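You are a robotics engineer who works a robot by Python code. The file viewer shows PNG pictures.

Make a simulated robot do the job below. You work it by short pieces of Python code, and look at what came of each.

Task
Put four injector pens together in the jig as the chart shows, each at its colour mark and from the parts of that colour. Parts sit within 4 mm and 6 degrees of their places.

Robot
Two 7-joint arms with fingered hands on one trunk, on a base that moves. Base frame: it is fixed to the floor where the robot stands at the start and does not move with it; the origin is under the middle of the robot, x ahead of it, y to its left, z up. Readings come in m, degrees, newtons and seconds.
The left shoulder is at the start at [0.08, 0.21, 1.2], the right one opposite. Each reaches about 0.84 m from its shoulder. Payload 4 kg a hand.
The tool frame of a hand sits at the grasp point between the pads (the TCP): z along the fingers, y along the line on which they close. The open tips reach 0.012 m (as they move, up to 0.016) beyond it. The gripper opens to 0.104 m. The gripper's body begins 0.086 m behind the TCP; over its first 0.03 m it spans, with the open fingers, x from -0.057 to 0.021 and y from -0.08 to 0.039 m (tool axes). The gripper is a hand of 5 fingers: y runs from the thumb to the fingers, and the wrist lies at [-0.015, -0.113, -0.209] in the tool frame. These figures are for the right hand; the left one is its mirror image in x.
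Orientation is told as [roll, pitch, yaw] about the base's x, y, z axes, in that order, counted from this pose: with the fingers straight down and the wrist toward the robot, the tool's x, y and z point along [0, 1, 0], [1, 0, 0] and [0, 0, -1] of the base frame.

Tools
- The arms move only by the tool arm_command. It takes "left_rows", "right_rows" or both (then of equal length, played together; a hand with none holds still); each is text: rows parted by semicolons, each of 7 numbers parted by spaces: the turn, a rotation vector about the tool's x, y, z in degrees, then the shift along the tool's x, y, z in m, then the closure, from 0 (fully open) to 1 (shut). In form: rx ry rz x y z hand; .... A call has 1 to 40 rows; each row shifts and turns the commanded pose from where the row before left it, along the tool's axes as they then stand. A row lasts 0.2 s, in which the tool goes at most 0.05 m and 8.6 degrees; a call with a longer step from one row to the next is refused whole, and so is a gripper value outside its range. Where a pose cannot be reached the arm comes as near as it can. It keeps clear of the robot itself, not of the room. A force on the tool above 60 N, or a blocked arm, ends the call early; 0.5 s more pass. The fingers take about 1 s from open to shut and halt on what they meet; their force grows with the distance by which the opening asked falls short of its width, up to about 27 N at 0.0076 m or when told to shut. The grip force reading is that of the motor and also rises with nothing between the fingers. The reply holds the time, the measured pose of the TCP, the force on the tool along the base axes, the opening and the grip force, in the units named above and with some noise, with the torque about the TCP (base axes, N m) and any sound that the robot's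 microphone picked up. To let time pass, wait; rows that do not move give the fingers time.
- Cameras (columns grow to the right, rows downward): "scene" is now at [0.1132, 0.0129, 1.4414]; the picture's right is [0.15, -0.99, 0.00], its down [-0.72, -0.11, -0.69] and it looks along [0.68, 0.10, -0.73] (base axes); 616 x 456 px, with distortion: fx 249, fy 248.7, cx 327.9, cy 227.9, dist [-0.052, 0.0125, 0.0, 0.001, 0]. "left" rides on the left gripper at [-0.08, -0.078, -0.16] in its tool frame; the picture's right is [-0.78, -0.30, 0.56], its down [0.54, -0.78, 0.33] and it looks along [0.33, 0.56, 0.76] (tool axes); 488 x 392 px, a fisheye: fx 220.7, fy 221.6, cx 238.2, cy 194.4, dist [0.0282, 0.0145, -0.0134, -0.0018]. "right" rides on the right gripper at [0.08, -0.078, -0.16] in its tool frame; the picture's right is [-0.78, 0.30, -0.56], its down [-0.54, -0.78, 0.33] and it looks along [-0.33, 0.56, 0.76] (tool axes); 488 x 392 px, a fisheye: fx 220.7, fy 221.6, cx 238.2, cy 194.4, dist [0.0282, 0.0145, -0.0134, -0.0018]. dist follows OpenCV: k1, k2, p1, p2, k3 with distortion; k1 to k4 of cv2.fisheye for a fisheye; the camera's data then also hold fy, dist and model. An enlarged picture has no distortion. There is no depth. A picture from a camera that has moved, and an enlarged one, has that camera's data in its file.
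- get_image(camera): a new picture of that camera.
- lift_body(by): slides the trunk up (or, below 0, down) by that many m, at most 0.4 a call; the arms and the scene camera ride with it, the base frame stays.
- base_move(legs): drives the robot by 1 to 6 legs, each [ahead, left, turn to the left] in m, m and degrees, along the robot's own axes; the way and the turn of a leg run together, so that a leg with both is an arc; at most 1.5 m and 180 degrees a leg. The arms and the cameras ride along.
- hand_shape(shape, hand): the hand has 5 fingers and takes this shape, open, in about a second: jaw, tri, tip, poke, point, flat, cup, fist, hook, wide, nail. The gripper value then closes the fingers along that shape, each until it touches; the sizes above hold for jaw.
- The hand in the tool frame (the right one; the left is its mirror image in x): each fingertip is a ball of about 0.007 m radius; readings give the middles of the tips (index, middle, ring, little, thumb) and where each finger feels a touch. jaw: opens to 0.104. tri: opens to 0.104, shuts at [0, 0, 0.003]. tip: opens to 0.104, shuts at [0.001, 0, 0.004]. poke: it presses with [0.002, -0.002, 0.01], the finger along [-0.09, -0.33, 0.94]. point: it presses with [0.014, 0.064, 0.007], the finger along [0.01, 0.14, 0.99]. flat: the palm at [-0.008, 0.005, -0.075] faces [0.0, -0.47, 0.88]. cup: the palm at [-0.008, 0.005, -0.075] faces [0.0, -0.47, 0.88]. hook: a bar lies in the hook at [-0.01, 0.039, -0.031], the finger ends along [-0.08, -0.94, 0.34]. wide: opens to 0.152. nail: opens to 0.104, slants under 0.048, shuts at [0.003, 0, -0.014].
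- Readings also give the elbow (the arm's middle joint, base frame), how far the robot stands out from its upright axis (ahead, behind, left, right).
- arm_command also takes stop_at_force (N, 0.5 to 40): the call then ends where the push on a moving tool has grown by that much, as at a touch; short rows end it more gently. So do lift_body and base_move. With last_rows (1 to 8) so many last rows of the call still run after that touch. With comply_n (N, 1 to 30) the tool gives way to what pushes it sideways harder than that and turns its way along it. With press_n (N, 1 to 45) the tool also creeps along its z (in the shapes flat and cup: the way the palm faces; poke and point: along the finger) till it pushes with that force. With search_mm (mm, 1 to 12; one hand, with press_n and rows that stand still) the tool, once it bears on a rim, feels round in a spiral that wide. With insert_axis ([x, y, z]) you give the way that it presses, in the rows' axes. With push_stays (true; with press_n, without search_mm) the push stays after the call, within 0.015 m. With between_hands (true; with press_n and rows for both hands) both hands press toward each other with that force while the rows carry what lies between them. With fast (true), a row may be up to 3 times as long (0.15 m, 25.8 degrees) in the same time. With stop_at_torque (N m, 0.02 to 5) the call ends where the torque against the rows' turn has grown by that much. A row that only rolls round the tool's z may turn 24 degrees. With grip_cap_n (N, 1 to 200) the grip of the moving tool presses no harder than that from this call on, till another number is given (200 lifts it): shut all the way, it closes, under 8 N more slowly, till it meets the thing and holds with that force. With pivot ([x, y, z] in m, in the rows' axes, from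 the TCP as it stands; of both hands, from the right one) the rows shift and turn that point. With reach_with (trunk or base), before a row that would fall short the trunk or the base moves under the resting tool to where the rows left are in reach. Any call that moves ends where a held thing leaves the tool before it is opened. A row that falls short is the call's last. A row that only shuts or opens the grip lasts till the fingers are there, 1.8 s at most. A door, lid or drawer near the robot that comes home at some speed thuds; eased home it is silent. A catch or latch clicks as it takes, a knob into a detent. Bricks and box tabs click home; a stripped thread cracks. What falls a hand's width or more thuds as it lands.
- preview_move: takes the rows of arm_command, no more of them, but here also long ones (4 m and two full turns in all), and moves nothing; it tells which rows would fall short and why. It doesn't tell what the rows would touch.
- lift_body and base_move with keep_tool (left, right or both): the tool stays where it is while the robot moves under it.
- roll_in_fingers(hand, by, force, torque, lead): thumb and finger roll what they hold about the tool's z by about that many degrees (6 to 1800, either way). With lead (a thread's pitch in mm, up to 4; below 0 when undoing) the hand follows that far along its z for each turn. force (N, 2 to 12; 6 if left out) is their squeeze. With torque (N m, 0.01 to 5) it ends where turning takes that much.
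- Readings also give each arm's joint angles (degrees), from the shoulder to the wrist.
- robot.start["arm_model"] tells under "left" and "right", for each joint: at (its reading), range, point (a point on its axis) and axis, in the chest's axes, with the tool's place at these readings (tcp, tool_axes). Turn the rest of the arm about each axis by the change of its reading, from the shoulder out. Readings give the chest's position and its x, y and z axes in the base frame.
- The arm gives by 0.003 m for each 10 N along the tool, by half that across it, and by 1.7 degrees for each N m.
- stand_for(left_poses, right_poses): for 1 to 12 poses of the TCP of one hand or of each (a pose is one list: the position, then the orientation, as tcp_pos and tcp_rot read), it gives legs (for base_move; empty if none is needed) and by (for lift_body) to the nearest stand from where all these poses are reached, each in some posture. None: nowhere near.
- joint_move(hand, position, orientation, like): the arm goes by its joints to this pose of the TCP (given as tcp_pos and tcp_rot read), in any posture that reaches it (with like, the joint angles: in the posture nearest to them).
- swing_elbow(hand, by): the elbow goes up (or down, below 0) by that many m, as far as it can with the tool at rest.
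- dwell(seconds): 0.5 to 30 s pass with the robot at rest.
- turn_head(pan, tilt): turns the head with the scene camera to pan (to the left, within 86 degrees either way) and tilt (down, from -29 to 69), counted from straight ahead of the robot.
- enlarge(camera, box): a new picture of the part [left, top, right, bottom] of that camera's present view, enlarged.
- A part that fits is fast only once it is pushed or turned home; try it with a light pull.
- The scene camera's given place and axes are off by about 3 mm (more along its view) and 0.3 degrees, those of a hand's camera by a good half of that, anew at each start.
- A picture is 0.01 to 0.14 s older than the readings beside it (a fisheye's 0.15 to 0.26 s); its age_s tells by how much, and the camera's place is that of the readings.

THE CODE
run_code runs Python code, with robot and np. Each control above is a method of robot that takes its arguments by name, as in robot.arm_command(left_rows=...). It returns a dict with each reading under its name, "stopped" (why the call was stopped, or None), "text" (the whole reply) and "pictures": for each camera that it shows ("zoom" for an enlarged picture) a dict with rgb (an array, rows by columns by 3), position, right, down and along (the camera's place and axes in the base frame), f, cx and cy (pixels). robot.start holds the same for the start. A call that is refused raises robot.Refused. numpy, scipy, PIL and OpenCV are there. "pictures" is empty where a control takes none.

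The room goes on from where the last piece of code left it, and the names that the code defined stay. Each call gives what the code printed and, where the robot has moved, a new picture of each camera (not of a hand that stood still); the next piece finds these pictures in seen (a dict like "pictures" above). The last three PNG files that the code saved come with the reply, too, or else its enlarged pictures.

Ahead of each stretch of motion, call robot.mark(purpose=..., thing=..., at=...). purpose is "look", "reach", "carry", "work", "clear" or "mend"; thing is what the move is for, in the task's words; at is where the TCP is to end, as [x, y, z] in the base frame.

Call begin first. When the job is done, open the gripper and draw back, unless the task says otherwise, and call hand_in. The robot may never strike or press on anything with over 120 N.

Request:
begin()

```text
The code runs in /workdir/runs/start0.
clock: 0.0
left_tcp_pos: [0.4778, 0.3822, 1.113]
left_tcp_rot: [-0.1, 0.1, 0.0]
left_contact_force: [-0.8, 0.4, -0.1]
left_moment: [0.04, -0.03, 0.01]
left_width: 0.1036
left_gripper_force: 0.1
left_shape: jaw
left_fingertips: [[-0.0059, 0.0575, 0.0026], [0.0102, 0.0584, 0.0042], [0.0281, 0.0603, 0.0007], [0.0432, 0.0569, -0.0183], [-0.0003, -0.059, 0.0022]]
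left_joint angles: [52.1, 64.0, -22.8, 98.9, 46.4, -115.4, 1.9]
left_elbow: [0.2325, 0.4217, 1.0519]
right_tcp_pos: [0.5201, -0.3921, 1.1574]
right_tcp_rot: [0.0, 0.1, 0.0]
right_contact_force: [-0.2, -0.3, -0.5]
right_moment: [0.0, 0.03, 0.02]
right_width: 0.1037
right_gripper_force: 0.0
right_shape: jaw
right_fingertips: [[0.0057, 0.0573, 0.003], [-0.0109, 0.0585, 0.0041], [-0.0279, 0.0592, 0.0004], [-0.0435, 0.0566, -0.0189], [0.0008, -0.0591, 0.0015]]
right_joint angles: [-13.1, 105.5, 71.5, 85.1, -68.4, -97.7, -68.4]
right_elbow: [0.3601, -0.1265, 1.2718]
trunk travel left (down, up): [-0.575, 0.265]
robot x, y, heading: [-0.0019, 0.0019, 0.1]
stands out: [0.597, 0.27, 0.488, 0.454]
chest position: [0.0034, 0.0014, 1.2]
chest axes: [[1.0, 0.0, -0.0028], [0.0, 1.0, -0.0006], [0.0028, 0.0006, 1.0]]
head pan, tilt: [8.7, 46.6]
at 0 s; pictures: scene, right, left
```

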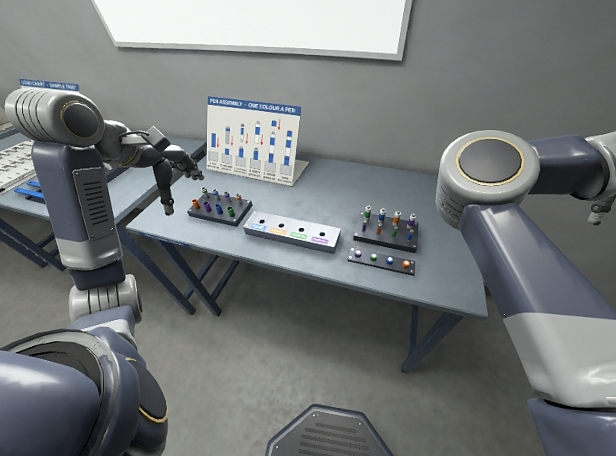

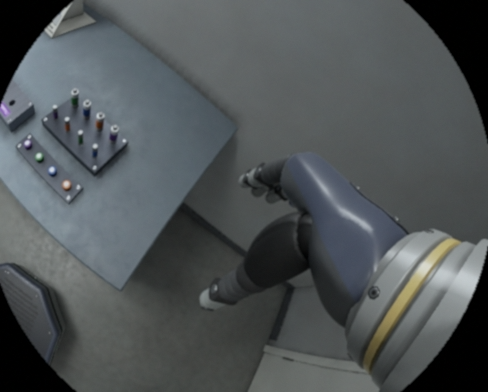

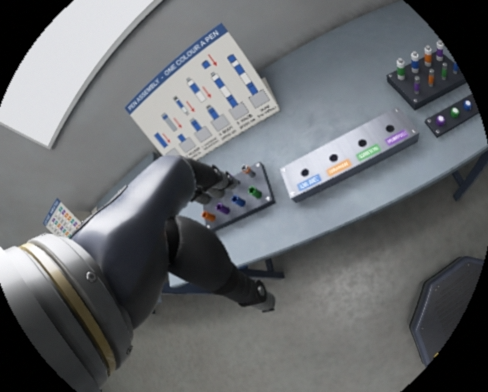

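```python
from PIL import Image
import cv2
def save(p,name):
    Image.fromarray(np.asarray(p['rgb']).astype(np.uint8)).save(name)
Z={}
for nm,box in [('chart',[200,90,310,190]),('ltray',[180,170,260,235]),('rtray',[340,195,430,285])]:
    r=robot.enlarge(camera='scene',box=box)
    p=r['pictures']['zoom'];Z[nm]=p
    print({k:(v if k!='rgb' else v.shape) for k,v in p.items()})
    save(p,nm+'.png')
print(robot.start.keys())
print(robot.start['arm_model'])
```

```text
{'position': array([0.1132, 0.0129, 1.4414]), 'right': array([ 1.507e-01, -9.886e-01,  2.000e-04]), 'down': array([-0.7199, -0.1099, -0.6853]), 'along': array([ 0.6775,  0.1031, -0.7282]), 'f': 1091.2, 'cx': 635.9, 'cy': 622.2, 'age_s': 0.11, 'rgb': (456, 616, 3)}
{'position': array([0.1132, 0.0129, 1.4414]), 'right': array([ 1.507e-01, -9.886e-01,  2.000e-04]), 'down': array([-0.7199, -0.1099, -0.6853]), 'along': array([ 0.6775,  0.1031, -0.7282]), 'f': 1706.6, 'cx': 1059.6, 'cy': 406.0, 'age_s': 0.11, 'rgb': (456, 616, 3)}
{'position': array([0.1132, 0.0129, 1.4414]), 'right': array([ 1.507e-01, -9.886e-01,  2.000e-04]), 'down': array([-0.7199, -0.1099, -0.6853]), 'along': array([ 0.6775,  0.1031, -0.7282]), 'f': 1246.9, 'cx': 19.6, 'cy': 166.1, 'age_s': 0.11, 'rgb': (456, 616, 3)}
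dict_keys(['stopped', 'text', 'clock', 'left_tcp_pos', 'left_tcp_rot', 'left_contact_force', 'left_moment', 'left_width', 'left_gripper_force', 'left_shape', 'left_fingertips', 'left_joint angles', 'left_elbow', 'right_tcp_pos', 'right_tcp_rot', 'right_contact_force', 'right_moment', 'right_width', 'right_gripper_force', 'right_shape', 'right_fingertips', 'right_joint angles', 'right_elbow', 'trunk travel left (down, up)', 'robot x, y, heading', 'stands out', 'chest position', 'chest axes', 'head pan, tilt', 'pictures', 'arm_model'])
{'left': {'at': [52.14, 64.02, -22.8, 98.9, 46.43, -115.43, 1.88], 'range': [[-107.0, 107.0], [-66.0, 124.0], [-147.0, 147.0], [2.0, 147.0], [-164.0, 164.0], [-115.0, 115.0], [-172.0, 172.0]], 'point': [[0.0764, 0.2092, 0.0704], [0.0766, 0.2092, 0.0004], [0.1264, 0.2731, -0.0388], [0.2314, 0.4206, -0.147], [0.2629, 0.4035, -0.0557], [0.3566, 0.3973, 0.1254], [0.3989, 0.3973, 0.0696]], 'axis': [[-0.0028, -0.0006, 1.0], [0.7896, -0.6137, 0.0018], [-0.5529, -0.71, 0.4361], [0.6247, -0.6995, -0.347], [-0.4593, 0.0303, -0.8878], [-0.027, -0.9994, -0.0201], [-0.6047, 0.0003, 0.7965]], 'slides': [False, False, False, False, False, False, False], 'tcp': [0.4708, 0.3822, -0.0834], 'tool_axes': [[0.0008, 1.0, 0.0003], [1.0, -0.0008, 0.0036], [0.0036, 0.0003, -1.0]]}, 'right': {'at': [-13.11, 105.54, 71.54, 85.14, -68.4, -97.65, -68.37], 'range': [[-107.0, 107.0], [-66.0, 124.0], [-147.0, 147.0], [2.0, 147.0], [-164.0, 164.0], [-115.0, 115.0], [-172.0, 172.0]], 'point': [[0.0764, -0.2108, 0.0702], [0.0766, -0.2108, 0.0002], [0.161, -0.1911, 0.0245], [0.3552, -0.1264, 0.0753], [0.357, -0.2208, 0.1018], [0.4, -0.4087, 0.1684], [0.4424, -0.4087, 0.1127]], 'axis': [[0.0028, 0.0006, -1.0], [0.2269, -0.9739, 0.0], [0.9376, 0.2184, 0.2706], [0.3219, -0.2501,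 -0.9131], [0.2107, -0.9214, 0.3267], [-0.7397, -0.3687, -0.5629], [0.6054, 0.0008, -0.796]], 'slides': [False, False, False, False, False, False, False], 'tcp': [0.5144, -0.3935, -0.0403], 'tool_axes': [[-0.0005, 1.0, 0.0006], [1.0, 0.0005, 0.0044], [0.0044, 0.0006, -1.0]]}}
at 0 s; pictures: chart.png, ltray.png, rtray.png
```

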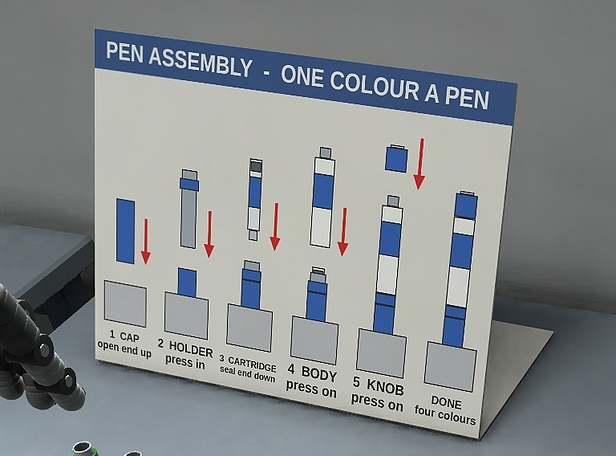

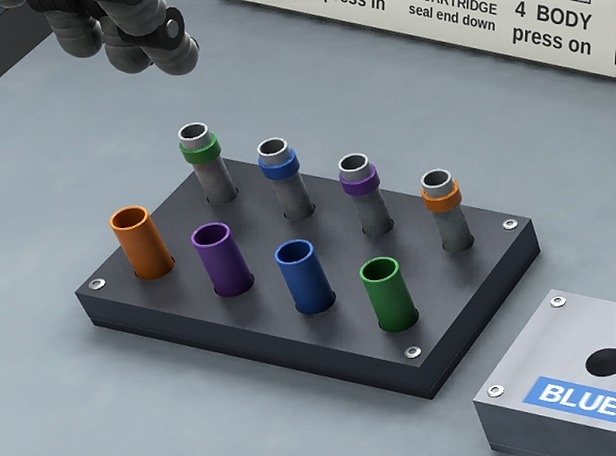

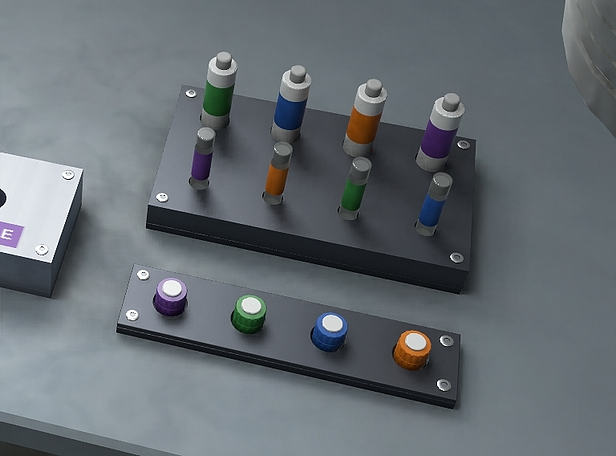

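```python
for nm,cam,box in [('jig','scene',[238,195,348,270]),('chart2','scene',[205,115,255,180]),('chart3','scene',[245,115,300,185])]:
    r=robot.enlarge(camera=cam,box=box)
    p=r['pictures']['zoom'];Z[nm]=p
    print({k:(v if k!='rgb' else v.shape) for k,v in p.items()})
    save(p,nm+'.png')
for k,p in robot.start['pictures'].items():
    print(k,{k:(v if k!='rgb' else v.shape) for k,v in p.items()})
```

```text
{'position': array([0.1132, 0.0129, 1.4414]), 'right': array([ 1.507e-01, -9.886e-01,  2.000e-04]), 'down': array([-0.7199, -0.1099, -0.6853]), 'along': array([ 0.6775,  0.1031, -0.7282]), 'f': 1384.2, 'cx': 504.1, 'cy': 201.8, 'age_s': 0.11, 'rgb': (456, 616, 3)}
{'position': array([0.1132, 0.0129, 1.4414]), 'right': array([ 1.507e-01, -9.886e-01,  2.000e-04]), 'down': array([-0.7199, -0.1099, -0.6853]), 'along': array([ 0.6775,  0.1031, -0.7282]), 'f': 1683.5, 'cx': 981.7, 'cy': 781.9, 'age_s': 0.11, 'rgb': (456, 616, 3)}
{'position': array([0.1132, 0.0129, 1.4414]), 'right': array([ 1.507e-01, -9.886e-01,  2.000e-04]), 'down': array([-0.7199, -0.1099, -0.6853]), 'along': array([ 0.6775,  0.1031, -0.7282]), 'f': 1578.5, 'cx': 664.1, 'cy': 728.5, 'age_s': 0.11, 'rgb': (456, 616, 3)}
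scene {'position': array([0.1132, 0.0129, 1.4414]), 'right': array([ 1.507e-01, -9.886e-01,  2.000e-04]), 'down': array([-0.7199, -0.1099, -0.6853]), 'along': array([ 0.6775,  0.1031, -0.7282]), 'f': 249.0, 'cx': 327.9, 'cy': 227.9, 'fy': 248.7, 'dist': array([-0.052 ,  0.0125,  0.    ,  0.001 ,  0.    ]), 'model': 'radial', 'age_s': 0.11, 'rgb': (456, 616, 3)}
right {'position': array([ 0.4446, -0.3114,  1.3187]), 'right': array([ 0.2966, -0.7755,  0.5573]), 'down': array([-0.7773, -0.5351, -0.3308]), 'along': array([ 0.5547, -0.3351, -0.7615]), 'f': 220.7, 'cx': 238.2, 'cy': 194.4, 'fy': 221.6, 'dist': array([ 0.0282,  0.0145, -0.0134, -0.0018]), 'model': 'fisheye', 'age_s': 0.252, 'rgb': (392, 488, 3)}
left {'position': array([0.3993, 0.3043, 1.2723]), 'right': array([-0.2977, -0.7768, -0.555 ]), 'down': array([-0.7768,  0.535 , -0.3323]), 'along': array([ 0.5551,  0.3322, -0.7626]), 'f': 220.7, 'cx': 238.2, 'cy': 194.4, 'fy': 221.6, 'dist': array([ 0.0282,  0.0145, -0.0134, -0.0018]), 'model': 'fisheye', 'age_s': 0.229, 'rgb': (392, 488, 3)}
at 0 s; pictures: jig.png, chart2.png, chart3.png
```

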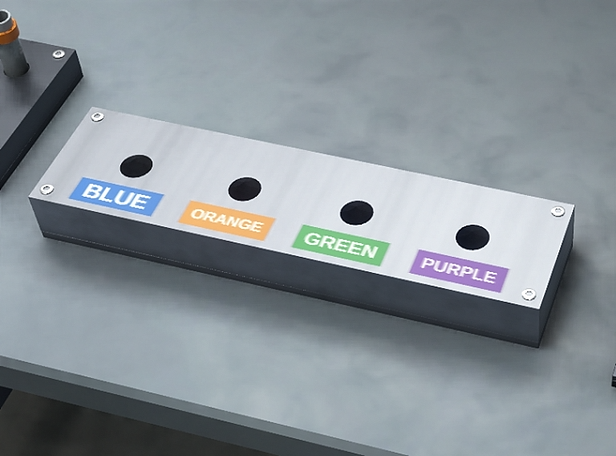

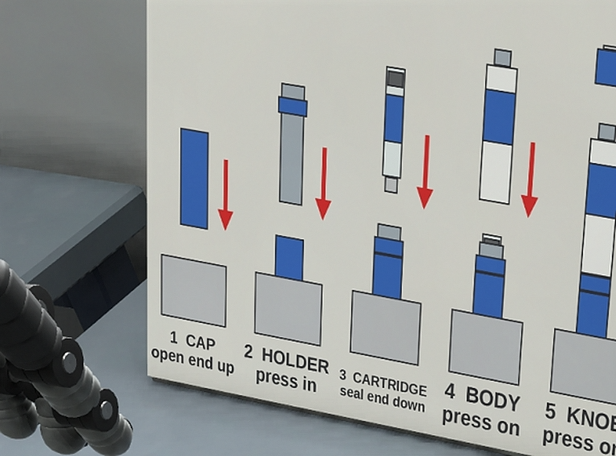

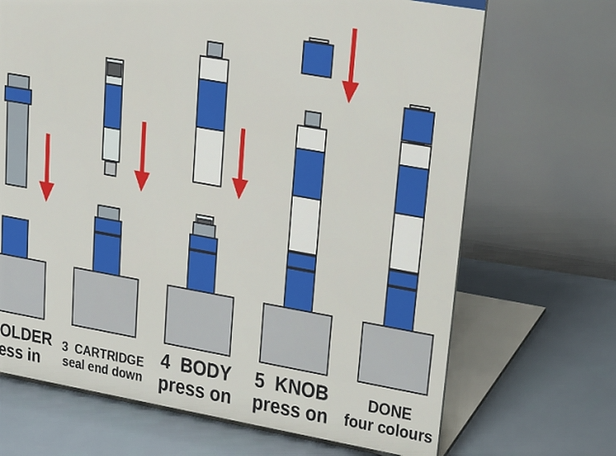

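```python
def zoom(nm,cam,box):
    r=robot.enlarge(camera=cam,box=box)
    p=r['pictures']['zoom'];Z[nm]=p
    save(p,nm+'.png')
    return p
zoom('c1','scene',[352,200,392,245])
zoom('c2','scene',[385,205,425,250])
zoom('c3','right',[10,80,140,210])
print({k:(v if k!='rgb' else v.shape) for k,v in Z['c3'].items()})
```

```text
{'position': array([ 0.4446, -0.3114,  1.3187]), 'right': array([ 0.2966, -0.7755,  0.5573]), 'down': array([-0.7773, -0.5351, -0.3308]), 'along': array([ 0.5547, -0.3351, -0.7615]), 'f': 216.7, 'cx': 464.5, 'cy': 464.5, 'age_s': 0.252, 'rgb': (488, 488, 3)}
at 0 s; pictures: c1.png, c2.png, c3.png
```

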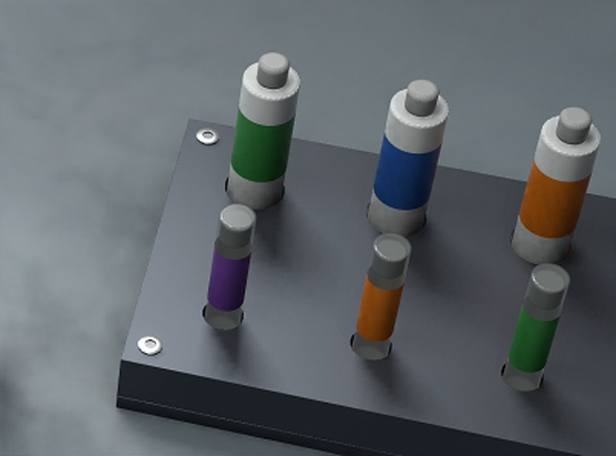

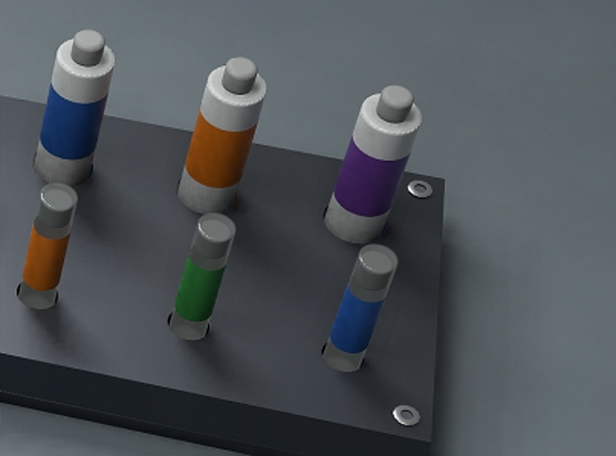

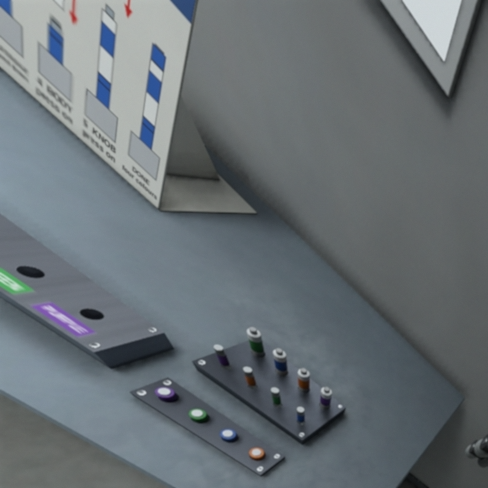

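```python
zoom('r1','right',[40,85,130,175])
zoom('l1','left',[280,105,420,205])
zoom('l2','left',[195,155,280,235])
for n in ['r1','l1','l2']:
    print({k:(v if k!='rgb' else v.shape) for k,v in Z[n].items()})
```

```text
{'position': array([ 0.4446, -0.3114,  1.3187]), 'right': array([ 0.2966, -0.7755,  0.5573]), 'down': array([-0.7773, -0.5351, -0.3308]), 'along': array([ 0.5547, -0.3351, -0.7615]), 'f': 590.5, 'cx': 801.1, 'cy': 492.0, 'age_s': 0.252, 'rgb': (488, 488, 3)}
{'position': array([0.3993, 0.3043, 1.2723]), 'right': array([-0.2977, -0.7768, -0.555 ]), 'down': array([-0.7768,  0.535 , -0.3323]), 'along': array([ 0.5551,  0.3322, -0.7626]), 'f': 524.9, 'cx': -100.8, 'cy': 372.1, 'age_s': 0.229, 'rgb': (488, 488, 3)}
{'position': array([0.3993, 0.3043, 1.2723]), 'right': array([-0.2977, -0.7768, -0.555 ]), 'down': array([-0.7768,  0.535 , -0.3323]), 'along': array([ 0.5551,  0.3322, -0.7626]), 'f': 1240.1, 'cx': 248.0, 'cy': 240.3, 'age_s': 0.229, 'rgb': (488, 488, 3)}
at 0 s; pictures: r1.png, l1.png, l2.png
```

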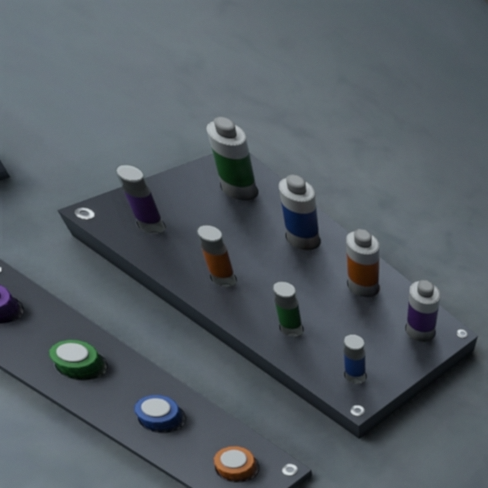

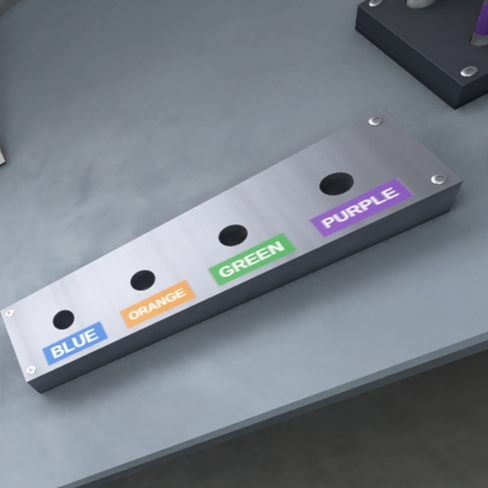

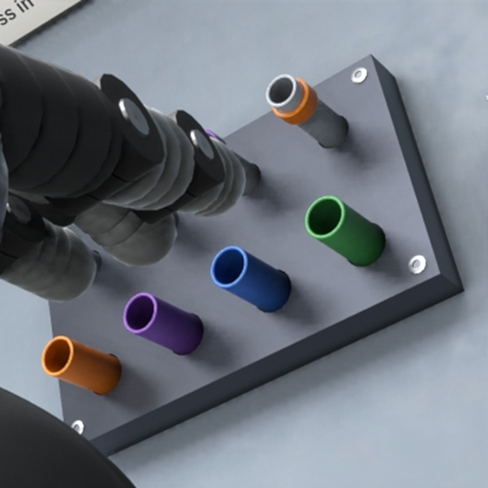

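```python
def ray(p,u,v):
    if 'dist' in p and p.get('model')=='fisheye':
        K=np.array([[p['f'],0,p['cx']],[0,p['fy'],p['cy']],[0,0,1.]])
        x,y=cv2.fisheye.undistortPoints(np.array([[[u,v]]],float),K,np.array(p['dist'],float)).ravel()
    elif 'dist' in p:
        K=np.array([[p['f'],0,p['cx']],[0,p['fy'],p['cy']],[0,0,1.]])
        x,y=cv2.undistortPoints(np.array([[[u,v]]],float),K,np.array(p['dist'],float)).ravel()
    else:
        x=(u-p['cx'])/p['f'];y=(v-p['cy'])/p.get('fy',p['f'])
    d=np.array(p['along'])+x*np.array(p['right'])+y*np.array(p['down'])
    return np.array(p['position']),d/np.linalg.norm(d)
def proj(p,X):
    X=np.atleast_2d(X)-p['position']
    c=np.stack([X@p['right'],X@p['down'],X@p['along']],1)
    if 'dist' in p:
        K=np.array([[p['f'],0,p['cx']],[0,p['fy'],p['cy']],[0,0,1.]])
        if p['model']=='fisheye':
            o=cv2.fisheye.projectPoints(c[None],np.zeros(3),np.zeros(3),K,np.array(p['dist'],float))[0].reshape(-1,2)
        else:
            o=cv2.projectPoints(c,np.zeros(3),np.zeros(3),K,np.array(p['dist'],float))[0].reshape(-1,2)
    else:
        o=np.stack([c[:,0]/c[:,2]*p['f']+p['cx'],c[:,1]/c[:,2]*p['f']+p['cy']],1)
    return o if len(o)>1 else o[0]
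def tri(*obs):
    A=np.zeros((3,3));b=np.zeros(3);R=[]
    for p,u,v in obs:
        o,d=ray(Z[p] if isinstance(p,str) else p,u,v);M=np.eye(3)-np.outer(d,d);A+=M;b+=M@o;R.append((o,M))
    X=np.linalg.solve(A,b)
    return X,[round(float(np.linalg.norm(M@(X-o))*1000),1) for o,M in R]
def atz(p,u,v,z):
    o,d=ray(Z[p] if isinstance(p,str) else p,u,v);return o+d*(z-o[2])/d[2]
np.set_printoptions(precision=4,suppress=True,linewidth=150)
print('jig')
for a,b in [((136,166),(63.5,319.5)),((244.5,189),(143,280)),((356.5,212.5),(233,235.5)),((472.5,237),(336.5,184)),((97,117),(9,313)),((47,189),(30.5,370)),((558,211),(376,121)),((528.5,294.5),(439,179.5))]:
    print(tri(('jig',*a),('l1',*b)))
print('caps top')
for a,b in [((129,216),(57.5,355)),((210.5,233),(140.5,312)),((294.5,250),(230,266)),((380.5,268),(324.5,215.5)),((436,178),(281.5,89)),((510,224),(359.5,75)),((412.5,352),(417.5,264)),((97,284),(77,428))]:
    print(tri(('ltray',*a),('l2',*b)))
print('right')
for a,b in [((224,57),(224,124)),((298,71),(295.5,182)),((374,85),(363,237)),((451.5,99.5),(426,288)),((205.5,134),(130,173)),((282,148),(209.5,233)),((361,163),(284.5,289.5)),((441.5,179),(354,342.5)),((162,197.5),(84.5,213.5)),((456.5,257.5),(357,410.5)),((463.5,144.5),(462,333.5)),((251.5,305),(72,352)),((331.5,323.5),(155.5,407)),((415,341.5),(233,459)),((446.5,341),(289.5,469.5))]:
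    print(tri(('rtray',*a),('r1',*b)))
```

```text
jig
(array([0.653 , 0.3193, 0.8529]), [3.1, 3.1])
(array([0.6431, 0.2493, 0.854 ]), [3.2, 3.2])
(array([0.6335, 0.18  , 0.8547]), [3.6, 3.6])
(array([0.624 , 0.1107, 0.8553]), [3.8, 3.8])
(array([0.6925, 0.358 , 0.8513]), [2.6, 2.6])
(array([0.6285, 0.3661, 0.8512]), [3.2, 3.2])
(array([0.65  , 0.0651, 0.8562]), [4.0, 4.0])
(array([0.5867, 0.0736, 0.8558]), [3.9, 3.9])
caps top
(array([0.699 , 0.5843, 0.8739]), [2.8, 2.8])
(array([0.6929, 0.5367, 0.8736]), [2.7, 2.7])
(array([0.6862, 0.4883, 0.874 ]), [2.9, 2.9])
(array([0.6821, 0.4416, 0.8718]), [2.9, 2.9])
(array([0.7416, 0.4339, 0.8821]), [2.2, 2.2])
(array([0.758 , 0.411 , 0.8398]), [2.6, 2.6])
(array([0.6574, 0.4236, 0.8404]), [2.9, 2.9])
(array([0.6831, 0.6087, 0.8383]), [2.8, 2.8])
right
(array([ 0.7266, -0.0268,  0.9052]), [0.4, 0.4])
(array([ 0.7206, -0.074 ,  0.9048]), [0.5, 0.5])
(array([ 0.7147, -0.1215,  0.9043]), [0.9, 0.9])
(array([ 0.7087, -0.1688,  0.904 ]), [1.1, 1.1])
(array([ 0.6677, -0.0191,  0.8931]), [0.0, 0.0])
(array([ 0.6617, -0.0661,  0.8934]), [0.5, 0.5])
(array([ 0.6557, -0.1136,  0.8935]), [0.8, 0.8])
(array([ 0.6494, -0.1608,  0.8934]), [1.1, 1.1])
(array([0.6502, 0.0029, 0.8496]), [0.1, 0.1])
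(array([ 0.6262, -0.1781,  0.851 ]), [0.9, 0.9])
(array([ 0.7252, -0.1911,  0.8507]), [1.0, 1.0])
(array([ 0.572 , -0.0555,  0.8508]), [0.3, 0.3])
(array([ 0.5662, -0.1021,  0.8497]), [0.4, 0.4])
(array([ 0.5598, -0.1494,  0.8503]), [0.8, 0.8])
(array([ 0.5731, -0.1713,  0.837 ]), [0.6, 0.6])
at 0 s; pictures: none, as the robot has not moved
```

```python
import time
S0=robot.start['pictures']
for uv in [(127,227),(300,272),(487,317),(440,175)]:
    print(atz(S0['scene'],*uv,0.82))
# chart corners
print('chart',atz('chart',96,360,0.82),atz('chart',479,439,0.82))
print(tri(('chart',95,29),(S0['left'],125,109)),tri(('chart',518,83),(S0['left'],222,23)))
r=robot.get_image(camera='scene');print(r.keys());print(r['text'])
LP=[[0.699,0.584,0.865,0,0,-7],[0.76,0.577,0.88,0,0,-7],[0.653,0.319,0.88,0,0,-7],[0.624,0.11,0.88,0,0,-7],[0.624,0.11,0.96,0,0,-7]]
RP=[[0.709,-0.169,0.89,0,0,-7],[0.56,-0.149,0.845,0,0,-7],[0.653,0.319,0.90,0,0,-7],[0.653,0.319,1.03,0,0,-7],[0.624,0.11,1.03,0,0,-7]]
print(robot.stand_for(left_poses=LP,right_poses=RP)['text'])
```

```text
[0.5879 0.8074 0.82  ]
[0.5025 0.1552 0.82  ]
[ 0.4379 -0.3575  0.82  ]
[ 1.0774 -0.333   0.82  ]
chart [0.9686 0.695  0.82  ] [0.9003 0.2801 0.82  ]
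(array([1.1388, 0.6857, 1.0733]), [1.2, 1.2]) (array([1.0401, 0.2533, 1.0832]), [3.0, 3.0])
dict_keys(['stopped', 'text', 'taken', 'pictures'])
taken
legs: [[0.225, 0.15, 0.0]]
by: 0.0
at 0 s; pictures: scene
```

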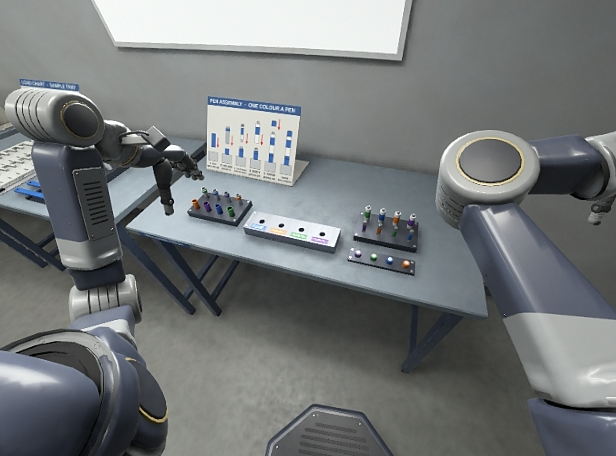

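```python
from scipy.spatial.transform import Rotation as Rot, Slerp
from scipy.optimize import least_squares
AM=robot.start['arm_model']
R0=np.array([[0,1,0],[1,0,0],[0,0,-1.]]).T
def Rof(rpy): return Rot.from_euler('xyz',rpy,degrees=True).as_matrix()@R0
def rpyof(R): return Rot.from_matrix(R@R0.T).as_euler('xyz',degrees=True)
def fk(h,q):
    m=AM[h];R=np.eye(3);t=np.zeros(3);pts=[]
    for i in range(7):
        a=np.array(m['axis'][i]);p=np.array(m['point'][i])
        pts.append(R@p+t)
        Ri=Rot.from_rotvec(a/np.linalg.norm(a)*np.radians(q[i]-m['at'][i])).as_matrix()
        t=t+R@(p-Ri@p);R=R@Ri
    return R@np.array(m['tcp'])+t,R@np.array(m['tool_axes']).T,pts
def ik(h,P,R,q0,w=0.002):
    rg=np.array(AM[h]['range']);mid=rg.mean(1);hw=(rg[:,1]-rg[:,0])/2
    def f(q):
        p,Rr,_=fk(h,q)
        return np.r_[(p-P)*10,Rot.from_matrix(Rr@R.T).as_rotvec(),w*((q-mid)/hw)**3*5]
    s=least_squares(f,np.clip(q0,rg[:,0]+1,rg[:,1]-1),bounds=(rg[:,0],rg[:,1]))
    p,Rr,pts=fk(h,s.x)
    return s.x,np.linalg.norm(p-P),np.min(hw-np.abs(s.x-mid)),pts[3]
for d in [0.46,0.52]:
  for H in [1.2,1.28]:
    print('d',d,'H',H)
    for h,pts in [('left',[(0.013,0.375,0.865),(0.073,0.375,0.88),(0.013,0.23,0.865),(0,0.105,0.88),(0,-0.105,0.88),(0,-0.105,0.96)]),('right',[(0.12,-0.37,0.89),(-0.03,-0.37,0.845),(0,0.105,0.9),(0,0.105,1.03),(0,-0.105,1.03)])]:
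        for p in pts:
            q0=np.array([30,50,-20,90,40,-90,0.]) if h=='left' else np.array([30,50,20,90,-40,-90,0.])
            q,e,mg,el=ik(h,np.array([d+p[0],p[1],p[2]-H]),Rof([0,0,0]),q0)
            print(h,p,q.round(0),round(e,4),round(mg),el.round(2))
```

```text
d 0.46 H 1.2
left (0.013, 0.375, 0.865) [ 54.  21. -27.  99.  25. -84. -21.] 0.0 31 [ 0.12  0.29 -0.29]
left (0.073, 0.375, 0.88) [ 60.  38. -48.  88.  34. -76.  -7.] 0.0 39 [ 0.15  0.37 -0.24]
left (0.013, 0.23, 0.865) [ 40.  13. -37. 110.   9. -83.   1.] 0.0 32 [ 0.11  0.25 -0.29]
left (0, 0.105, 0.88) [-49.  15.  35. 111. -16. -87.   8.] 0.0 28 [ 0.11  0.16 -0.29]
left (0, -0.105, 0.88) [ -4.  72. -93.  84.  35. -86.  92.] 0.0 29 [ 0.36  0.21 -0.09]
left (0, -0.105, 0.96) [ -4.  87. -93.  88.  50. -88.  94.] 0.0 27 [ 0.38  0.21 -0.01]
right (0.12, -0.37, 0.89) [ 59.  52. -61.  79.  43. -68.   4.] 0.0 47 [ 0.18 -0.42 -0.19]
right (-0.03, -0.37, 0.845) [ 46.  11. -11. 106.  22. -85. -30.] 0.0 30 [ 0.1  -0.24 -0.3 ]
right (0, 0.105, 0.9) [-67.  37.  28.  85. -39. -87.  31.] 0.0 28 [ 0.13 -0.05 -0.25]
right (0, 0.105, 1.03) [-82.  67.  54.  87. -67. -85.   9.] 0.0 25 [ 0.1   0.06 -0.13]
right (0, -0.105, 1.03) [-74.  82.  75. 115. -65. -78. -39.] 0.0 32 [ 0.14  0.08 -0.05]
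d 0.46 H 1.28
left (0.013, 0.375, 0.865) [ 40.  13.  -9.  90.  21. -72. -32.] 0.0 43 [ 0.11  0.24 -0.3 ]
left (0.073, 0.375, 0.88) [ 45.  25. -24.  80.  23. -69. -22.] 0.0 46 [ 0.15  0.29 -0.28]
left (0.013, 0.23, 0.865) [ 23.   4. -16. 101.   5. -68.  -6.] 0.0 46 [ 0.08  0.21 -0.3 ]
left (0, 0.105, 0.88) [-29.   5.  12. 103. -12. -72.  17.] 0.0 43 [ 0.08  0.2  -0.3 ]
left (0, -0.105, 0.88) [-52.  26.   6.  77. -29. -77.  46.] 0.0 38 [ 0.15  0.12 -0.28]
left (0, -0.105, 0.96) [ -4.  72. -93.  84.  35. -86.  92.] 0.0 29 [ 0.36  0.21 -0.09]
right (0.12, -0.37, 0.89) [ 47.  35. -37.  71.  28. -64. -12.] 0.0 51 [ 0.18 -0.34 -0.25]
right (-0.03, -0.37, 0.845) [ 32.   5.   4.  96.  22. -71. -38.] 0.0 44 [ 0.08 -0.21 -0.3 ]
right (0, 0.105, 0.9) [-55.  28.  10.  79. -30. -79.  44.] 0.0 36 [ 0.15 -0.11 -0.27]
right (0, 0.105, 1.03) [-75.  48.  41.  87. -49. -87.  21.] 0.0 28 [ 0.12 -0.   -0.21]
right (0, -0.105, 1.03) [-77.  70.  88. 115. -51. -71. -38.] 0.0 30 [ 0.12  0.07 -0.1 ]
d 0.52 H 1.2
left (0.013, 0.375, 0.865) [ 57.  34. -42.  87.  31. -76. -10.] 0.0 39 [ 0.15  0.35 -0.26]
left (0.073, 0.375, 0.88) [ 56.  52. -58.  74.  42. -66.   1.] 0.0 49 [ 0.19  0.41 -0.19]
left (0.013, 0.23, 0.865) [ 55.  41. -72.  97.  25. -74.  25.] 0.0 41 [ 0.17  0.38 -0.23]
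left (0, 0.105, 0.88) [ 38.  60. -89.  99.  28. -77.  62.] 0.0 38 [ 0.27  0.38 -0.15]
left (0, -0.105, 0.88) [ -5.  68. -83.  73.  31. -81.  79.] 0.0 34 [ 0.35  0.21 -0.12]
left (0, -0.105, 0.96) [ -4.  83. -87.  76.  46. -85.  82.] 0.0 30 [ 0.37  0.21 -0.04]
right (0.12, -0.37, 0.89) [ 48.  59. -59.  62.  47. -62.   2.] 0.0 53 [ 0.23 -0.41 -0.16]
right (-0.03, -0.37, 0.845) [ 50.  21. -25.  95.  23. -79. -21.] 0.0 36 [ 0.13 -0.29 -0.29]
right (0, 0.105, 0.9) [-65.  47.  38.  74. -44. -77.  24.] 0.0 38 [ 0.16 -0.02 -0.22]
right (0, 0.105, 1.03) [-74.  73.  58.  76. -69. -78.   8.] 0.0 33 [ 0.14  0.07 -0.1 ]
right (0, -0.105, 1.03) [-65.  82.  75. 103. -64. -76. -36.] 0.0 39 [ 0.19  0.07 -0.05]
d 0.52 H 1.28
left (0.013, 0.375, 0.865) [ 42.  24. -21.  79.  22. -67. -24.] 0.0 48 [ 0.15  0.28 -0.28]
left (0.073, 0.375, 0.88) [ 45.  37. -37.  66.  29. -61. -13.] 0.0 54 [ 0.19  0.34 -0.25]
left (0.013, 0.23, 0.865) [ 32.  17. -32.  89.   8. -66.   2.] 0.0 49 [ 0.13  0.26 -0.29]
left (0, 0.105, 0.88) [-38.  17.  28.  91. -13. -69.   9.] 0.0 46 [ 0.13  0.16 -0.29]
left (0, -0.105, 0.88) [-50.  35.  14.  65. -31. -70.  40.] 0.0 45 [ 0.17  0.09 -0.26]
left (0, -0.105, 0.96) [ -5.  68. -83.  73.  31. -81.  79.] 0.0 34 [ 0.35  0.21 -0.12]
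right (0.12, -0.37, 0.89) [ 42.  48. -46.  54.  37. -56.  -7.] 0.0 52 [ 0.23 -0.36 -0.21]
right (-0.03, -0.37, 0.845) [ 38.  14.  -9.  85.  20. -67. -31.] 0.0 48 [ 0.12 -0.25 -0.3 ]
right (0, 0.105, 0.9) [-53.  36.  18.  67. -33. -72.  37.] 0.0 43 [ 0.17 -0.08 -0.25]
right (0, 0.105, 1.03) [-71.  57.  50.  76. -55. -78.  16.] 0.0 36 [ 0.14  0.03 -0.17]
right (0, -0.105, 1.03) [-66.  69.  82. 102. -51. -71. -34.] 0.0 41 [ 0.17  0.05 -0.11]
at 0 s; pictures: none, as the robot has not moved
```

```python
robot.mark(purpose='reach',thing='jig and part trays',at=[0.665,0.597,1.113])
r=robot.base_move(legs=[[0.13,0.284,-7.4]])
print(r['text']);ST=r
```

```text
clock: 2.6
left_tcp_pos: [0.6689, 0.5982, 1.1117]
left_tcp_rot: [-0.1, 0.2, -7.3]
left_contact_force: [-0.1, 0.7, 0.3]
left_moment: [-0.05, 0.06, 0.0]
left_width: 0.1036
left_gripper_force: 0.1
left_shape: jaw
left_fingertips: [[-0.0059, 0.0575, 0.0026], [0.0102, 0.0584, 0.0042], [0.0281, 0.0603, 0.0007], [0.0432, 0.0569, -0.0183], [-0.0003, -0.059, 0.0022]]
left_joint angles: [52.1, 64.0, -22.8, 98.8, 46.4, -115.4, 1.9]
left_elbow: [0.4314, 0.6641, 1.0525]
right_tcp_pos: [0.6137, -0.1763, 1.1566]
right_tcp_rot: [-0.1, 0.2, -7.2]
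right_contact_force: [-0.7, -0.2, 0.1]
right_moment: [-0.01, 0.0, 0.01]
right_width: 0.1037
right_gripper_force: 0.0
right_shape: jaw
right_fingertips: [[0.0057, 0.0573, 0.003], [-0.0109, 0.0585, 0.0041], [-0.0279, 0.0592, 0.0004], [-0.0435, 0.0566, -0.0189], [0.0008, -0.0591, 0.0015]]
right_joint angles: [-13.2, 105.5, 71.5, 85.0, -68.4, -97.6, -68.3]
right_elbow: [0.4862, 0.1086, 1.2721]
trunk travel left (down, up): [-0.575, 0.265]
robot x, y, heading: [0.1475, 0.2788, -7.4]
stands out: [0.598, 0.27, 0.489, 0.453]
chest position: [0.1498, 0.2784, 1.2004]
chest axes: [[0.9921, -0.1257, -0.0034], [0.1257, 0.9921, -0.0016], [0.0036, 0.0011, 1.0]]
head pan, tilt: [8.7, 46.6]
at 3 s; pictures: scene, right, left
```

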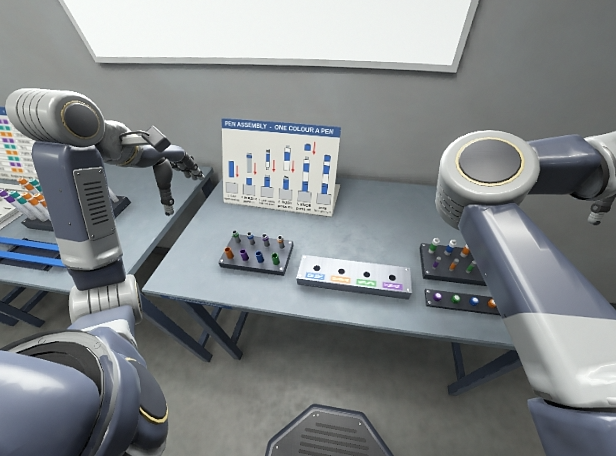

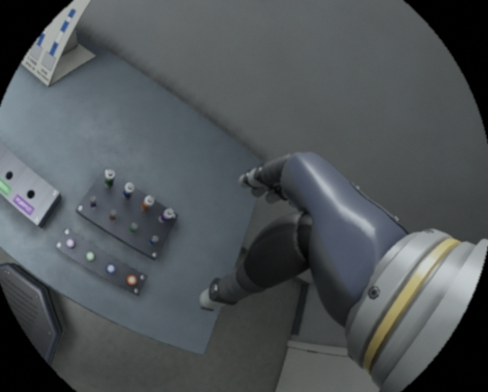

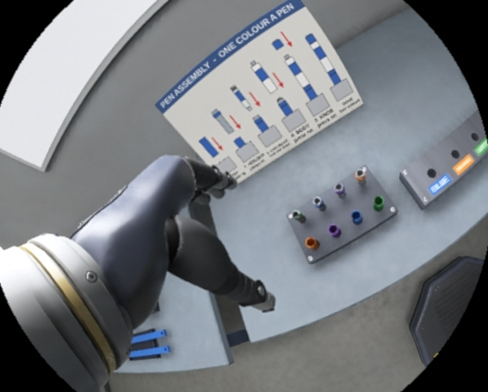

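```python
S1=dict(seen)
for k,p in S1.items(): print(k,{k:(v if k!='rgb' else v.shape) for k,v in p.items() if k in('position','right','down','along')})
zoom('s_lt','scene',[212,220,300,285])
zoom('s_jig','scene',[292,235,416,315])
zoom('l_lt','left',[283,155,403,275])
for n in ['s_lt','s_jig','l_lt']:
    print({k:(v if k!='rgb' else v.shape) for k,v in Z[n].items()})
```

```text
scene {'position': array([0.2609, 0.2766, 1.4413]), 'right': array([ 0.0253, -0.9997,  0.001 ]), 'down': array([-0.7284, -0.0192, -0.6848]), 'along': array([ 0.6846,  0.0166, -0.7287])}
right {'position': array([ 0.5494, -0.0873,  1.318 ]), 'right': array([ 0.1991, -0.8068,  0.5563]), 'down': array([-0.8383, -0.4343, -0.3297]), 'along': array([ 0.5076, -0.4007, -0.7628])}
left {'position': array([0.5804, 0.5298, 1.2738]), 'right': array([-0.3949, -0.7322, -0.5549]), 'down': array([-0.7039,  0.6293, -0.3295]), 'along': array([ 0.5904,  0.2605, -0.7639])}
{'position': array([0.2609, 0.2766, 1.4413]), 'right': array([ 0.0253, -0.9997,  0.001 ]), 'down': array([-0.7284, -0.0192, -0.6848]), 'along': array([ 0.6846,  0.0166, -0.7287]), 'f': 1708.4, 'cx': 807.2, 'cy': 56.4, 'age_s': 0.109, 'rgb': (456, 616, 3)}
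{'position': array([0.2609, 0.2766, 1.4413]), 'right': array([ 0.0253, -0.9997,  0.001 ]), 'down': array([-0.7284, -0.0192, -0.6848]), 'along': array([ 0.6846,  0.0166, -0.7287]), 'f': 1224.5, 'cx': 178.0, 'cy': -6.8, 'age_s': 0.109, 'rgb': (456, 616, 3)}
{'position': array([0.5804, 0.5298, 1.2738]), 'right': array([-0.3949, -0.7322, -0.5549]), 'down': array([-0.7039,  0.6293, -0.3295]), 'along': array([ 0.5904,  0.2605, -0.7639]), 'f': 654.6, 'cx': -135.0, 'cy': 163.4, 'age_s': 0.229, 'rgb': (488, 488, 3)}
at 3 s; pictures: s_lt.png, s_jig.png, l_lt.png
```

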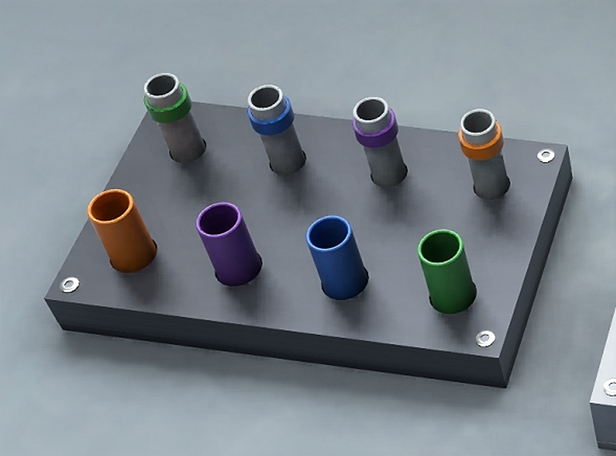

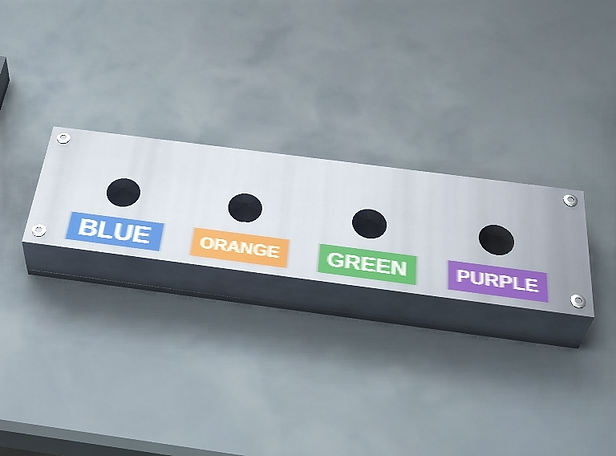

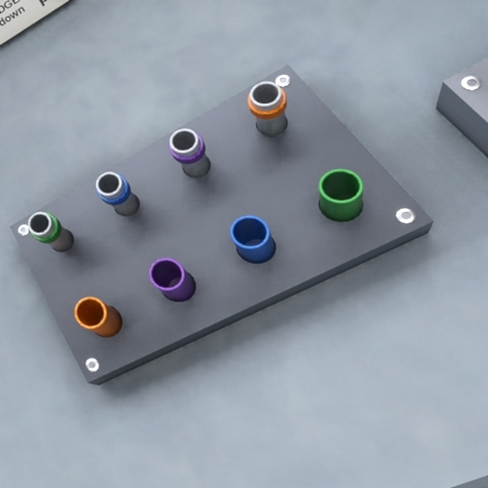

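```python
zoom('s_rt','scene',[412,232,512,322])
zoom('r_rt','right',[75,160,185,270])
zoom('r_kn','right',[55,215,155,305])
for n in ['s_rt','r_rt','r_kn']:
    print({k:(v if k!='rgb' else v.shape) for k,v in Z[n].items()})
```

```text
{'position': array([0.2609, 0.2766, 1.4413]), 'right': array([ 0.0253, -0.9997,  0.001 ]), 'down': array([-0.7284, -0.0192, -0.6848]), 'along': array([ 0.6846,  0.0166, -0.7287]), 'f': 1220.0, 'cx': -363.4, 'cy': -20.2, 'age_s': 0.109, 'rgb': (456, 616, 3)}
{'position': array([ 0.5494, -0.0873,  1.318 ]), 'right': array([ 0.1991, -0.8068,  0.5563]), 'down': array([-0.8383, -0.4343, -0.3297]), 'along': array([ 0.5076, -0.4007, -0.7628]), 'f': 711.8, 'cx': 662.8, 'cy': 158.0, 'age_s': 0.251, 'rgb': (488, 488, 3)}
{'position': array([ 0.5494, -0.0873,  1.318 ]), 'right': array([ 0.1991, -0.8068,  0.5563]), 'down': array([-0.8383, -0.4343, -0.3297]), 'along': array([ 0.5076, -0.4007, -0.7628]), 'f': 619.5, 'cx': 732.7, 'cy': -6.7, 'age_s': 0.251, 'rgb': (488, 488, 3)}
at 3 s; pictures: s_rt.png, r_rt.png, r_kn.png
```

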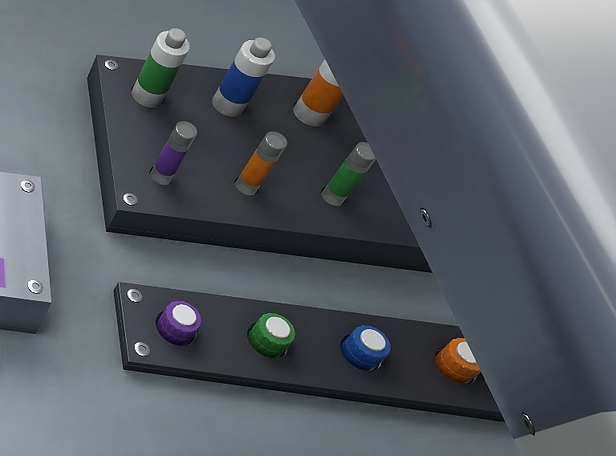

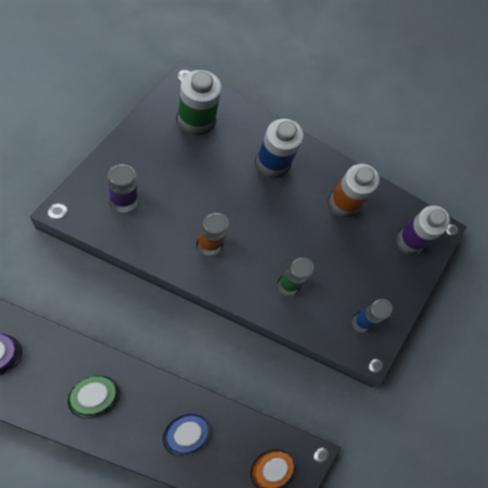

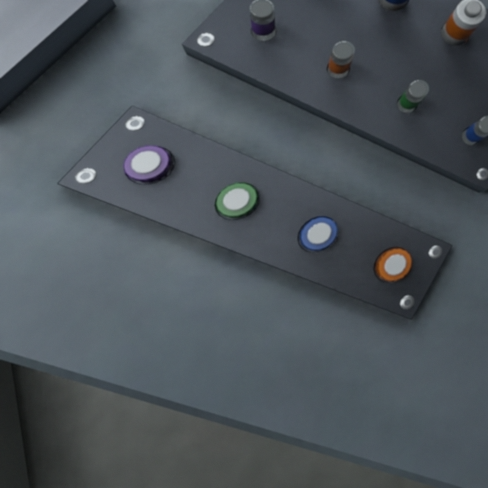

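```python
zoom('l_jig','left',[398,125,478,205])
zoom('r_jig','right',[2,160,66,228])
zoom('s_chart','scene',[215,112,345,220])
```

```text
at 3 s; pictures: l_jig.png, r_jig.png, s_chart.png
```

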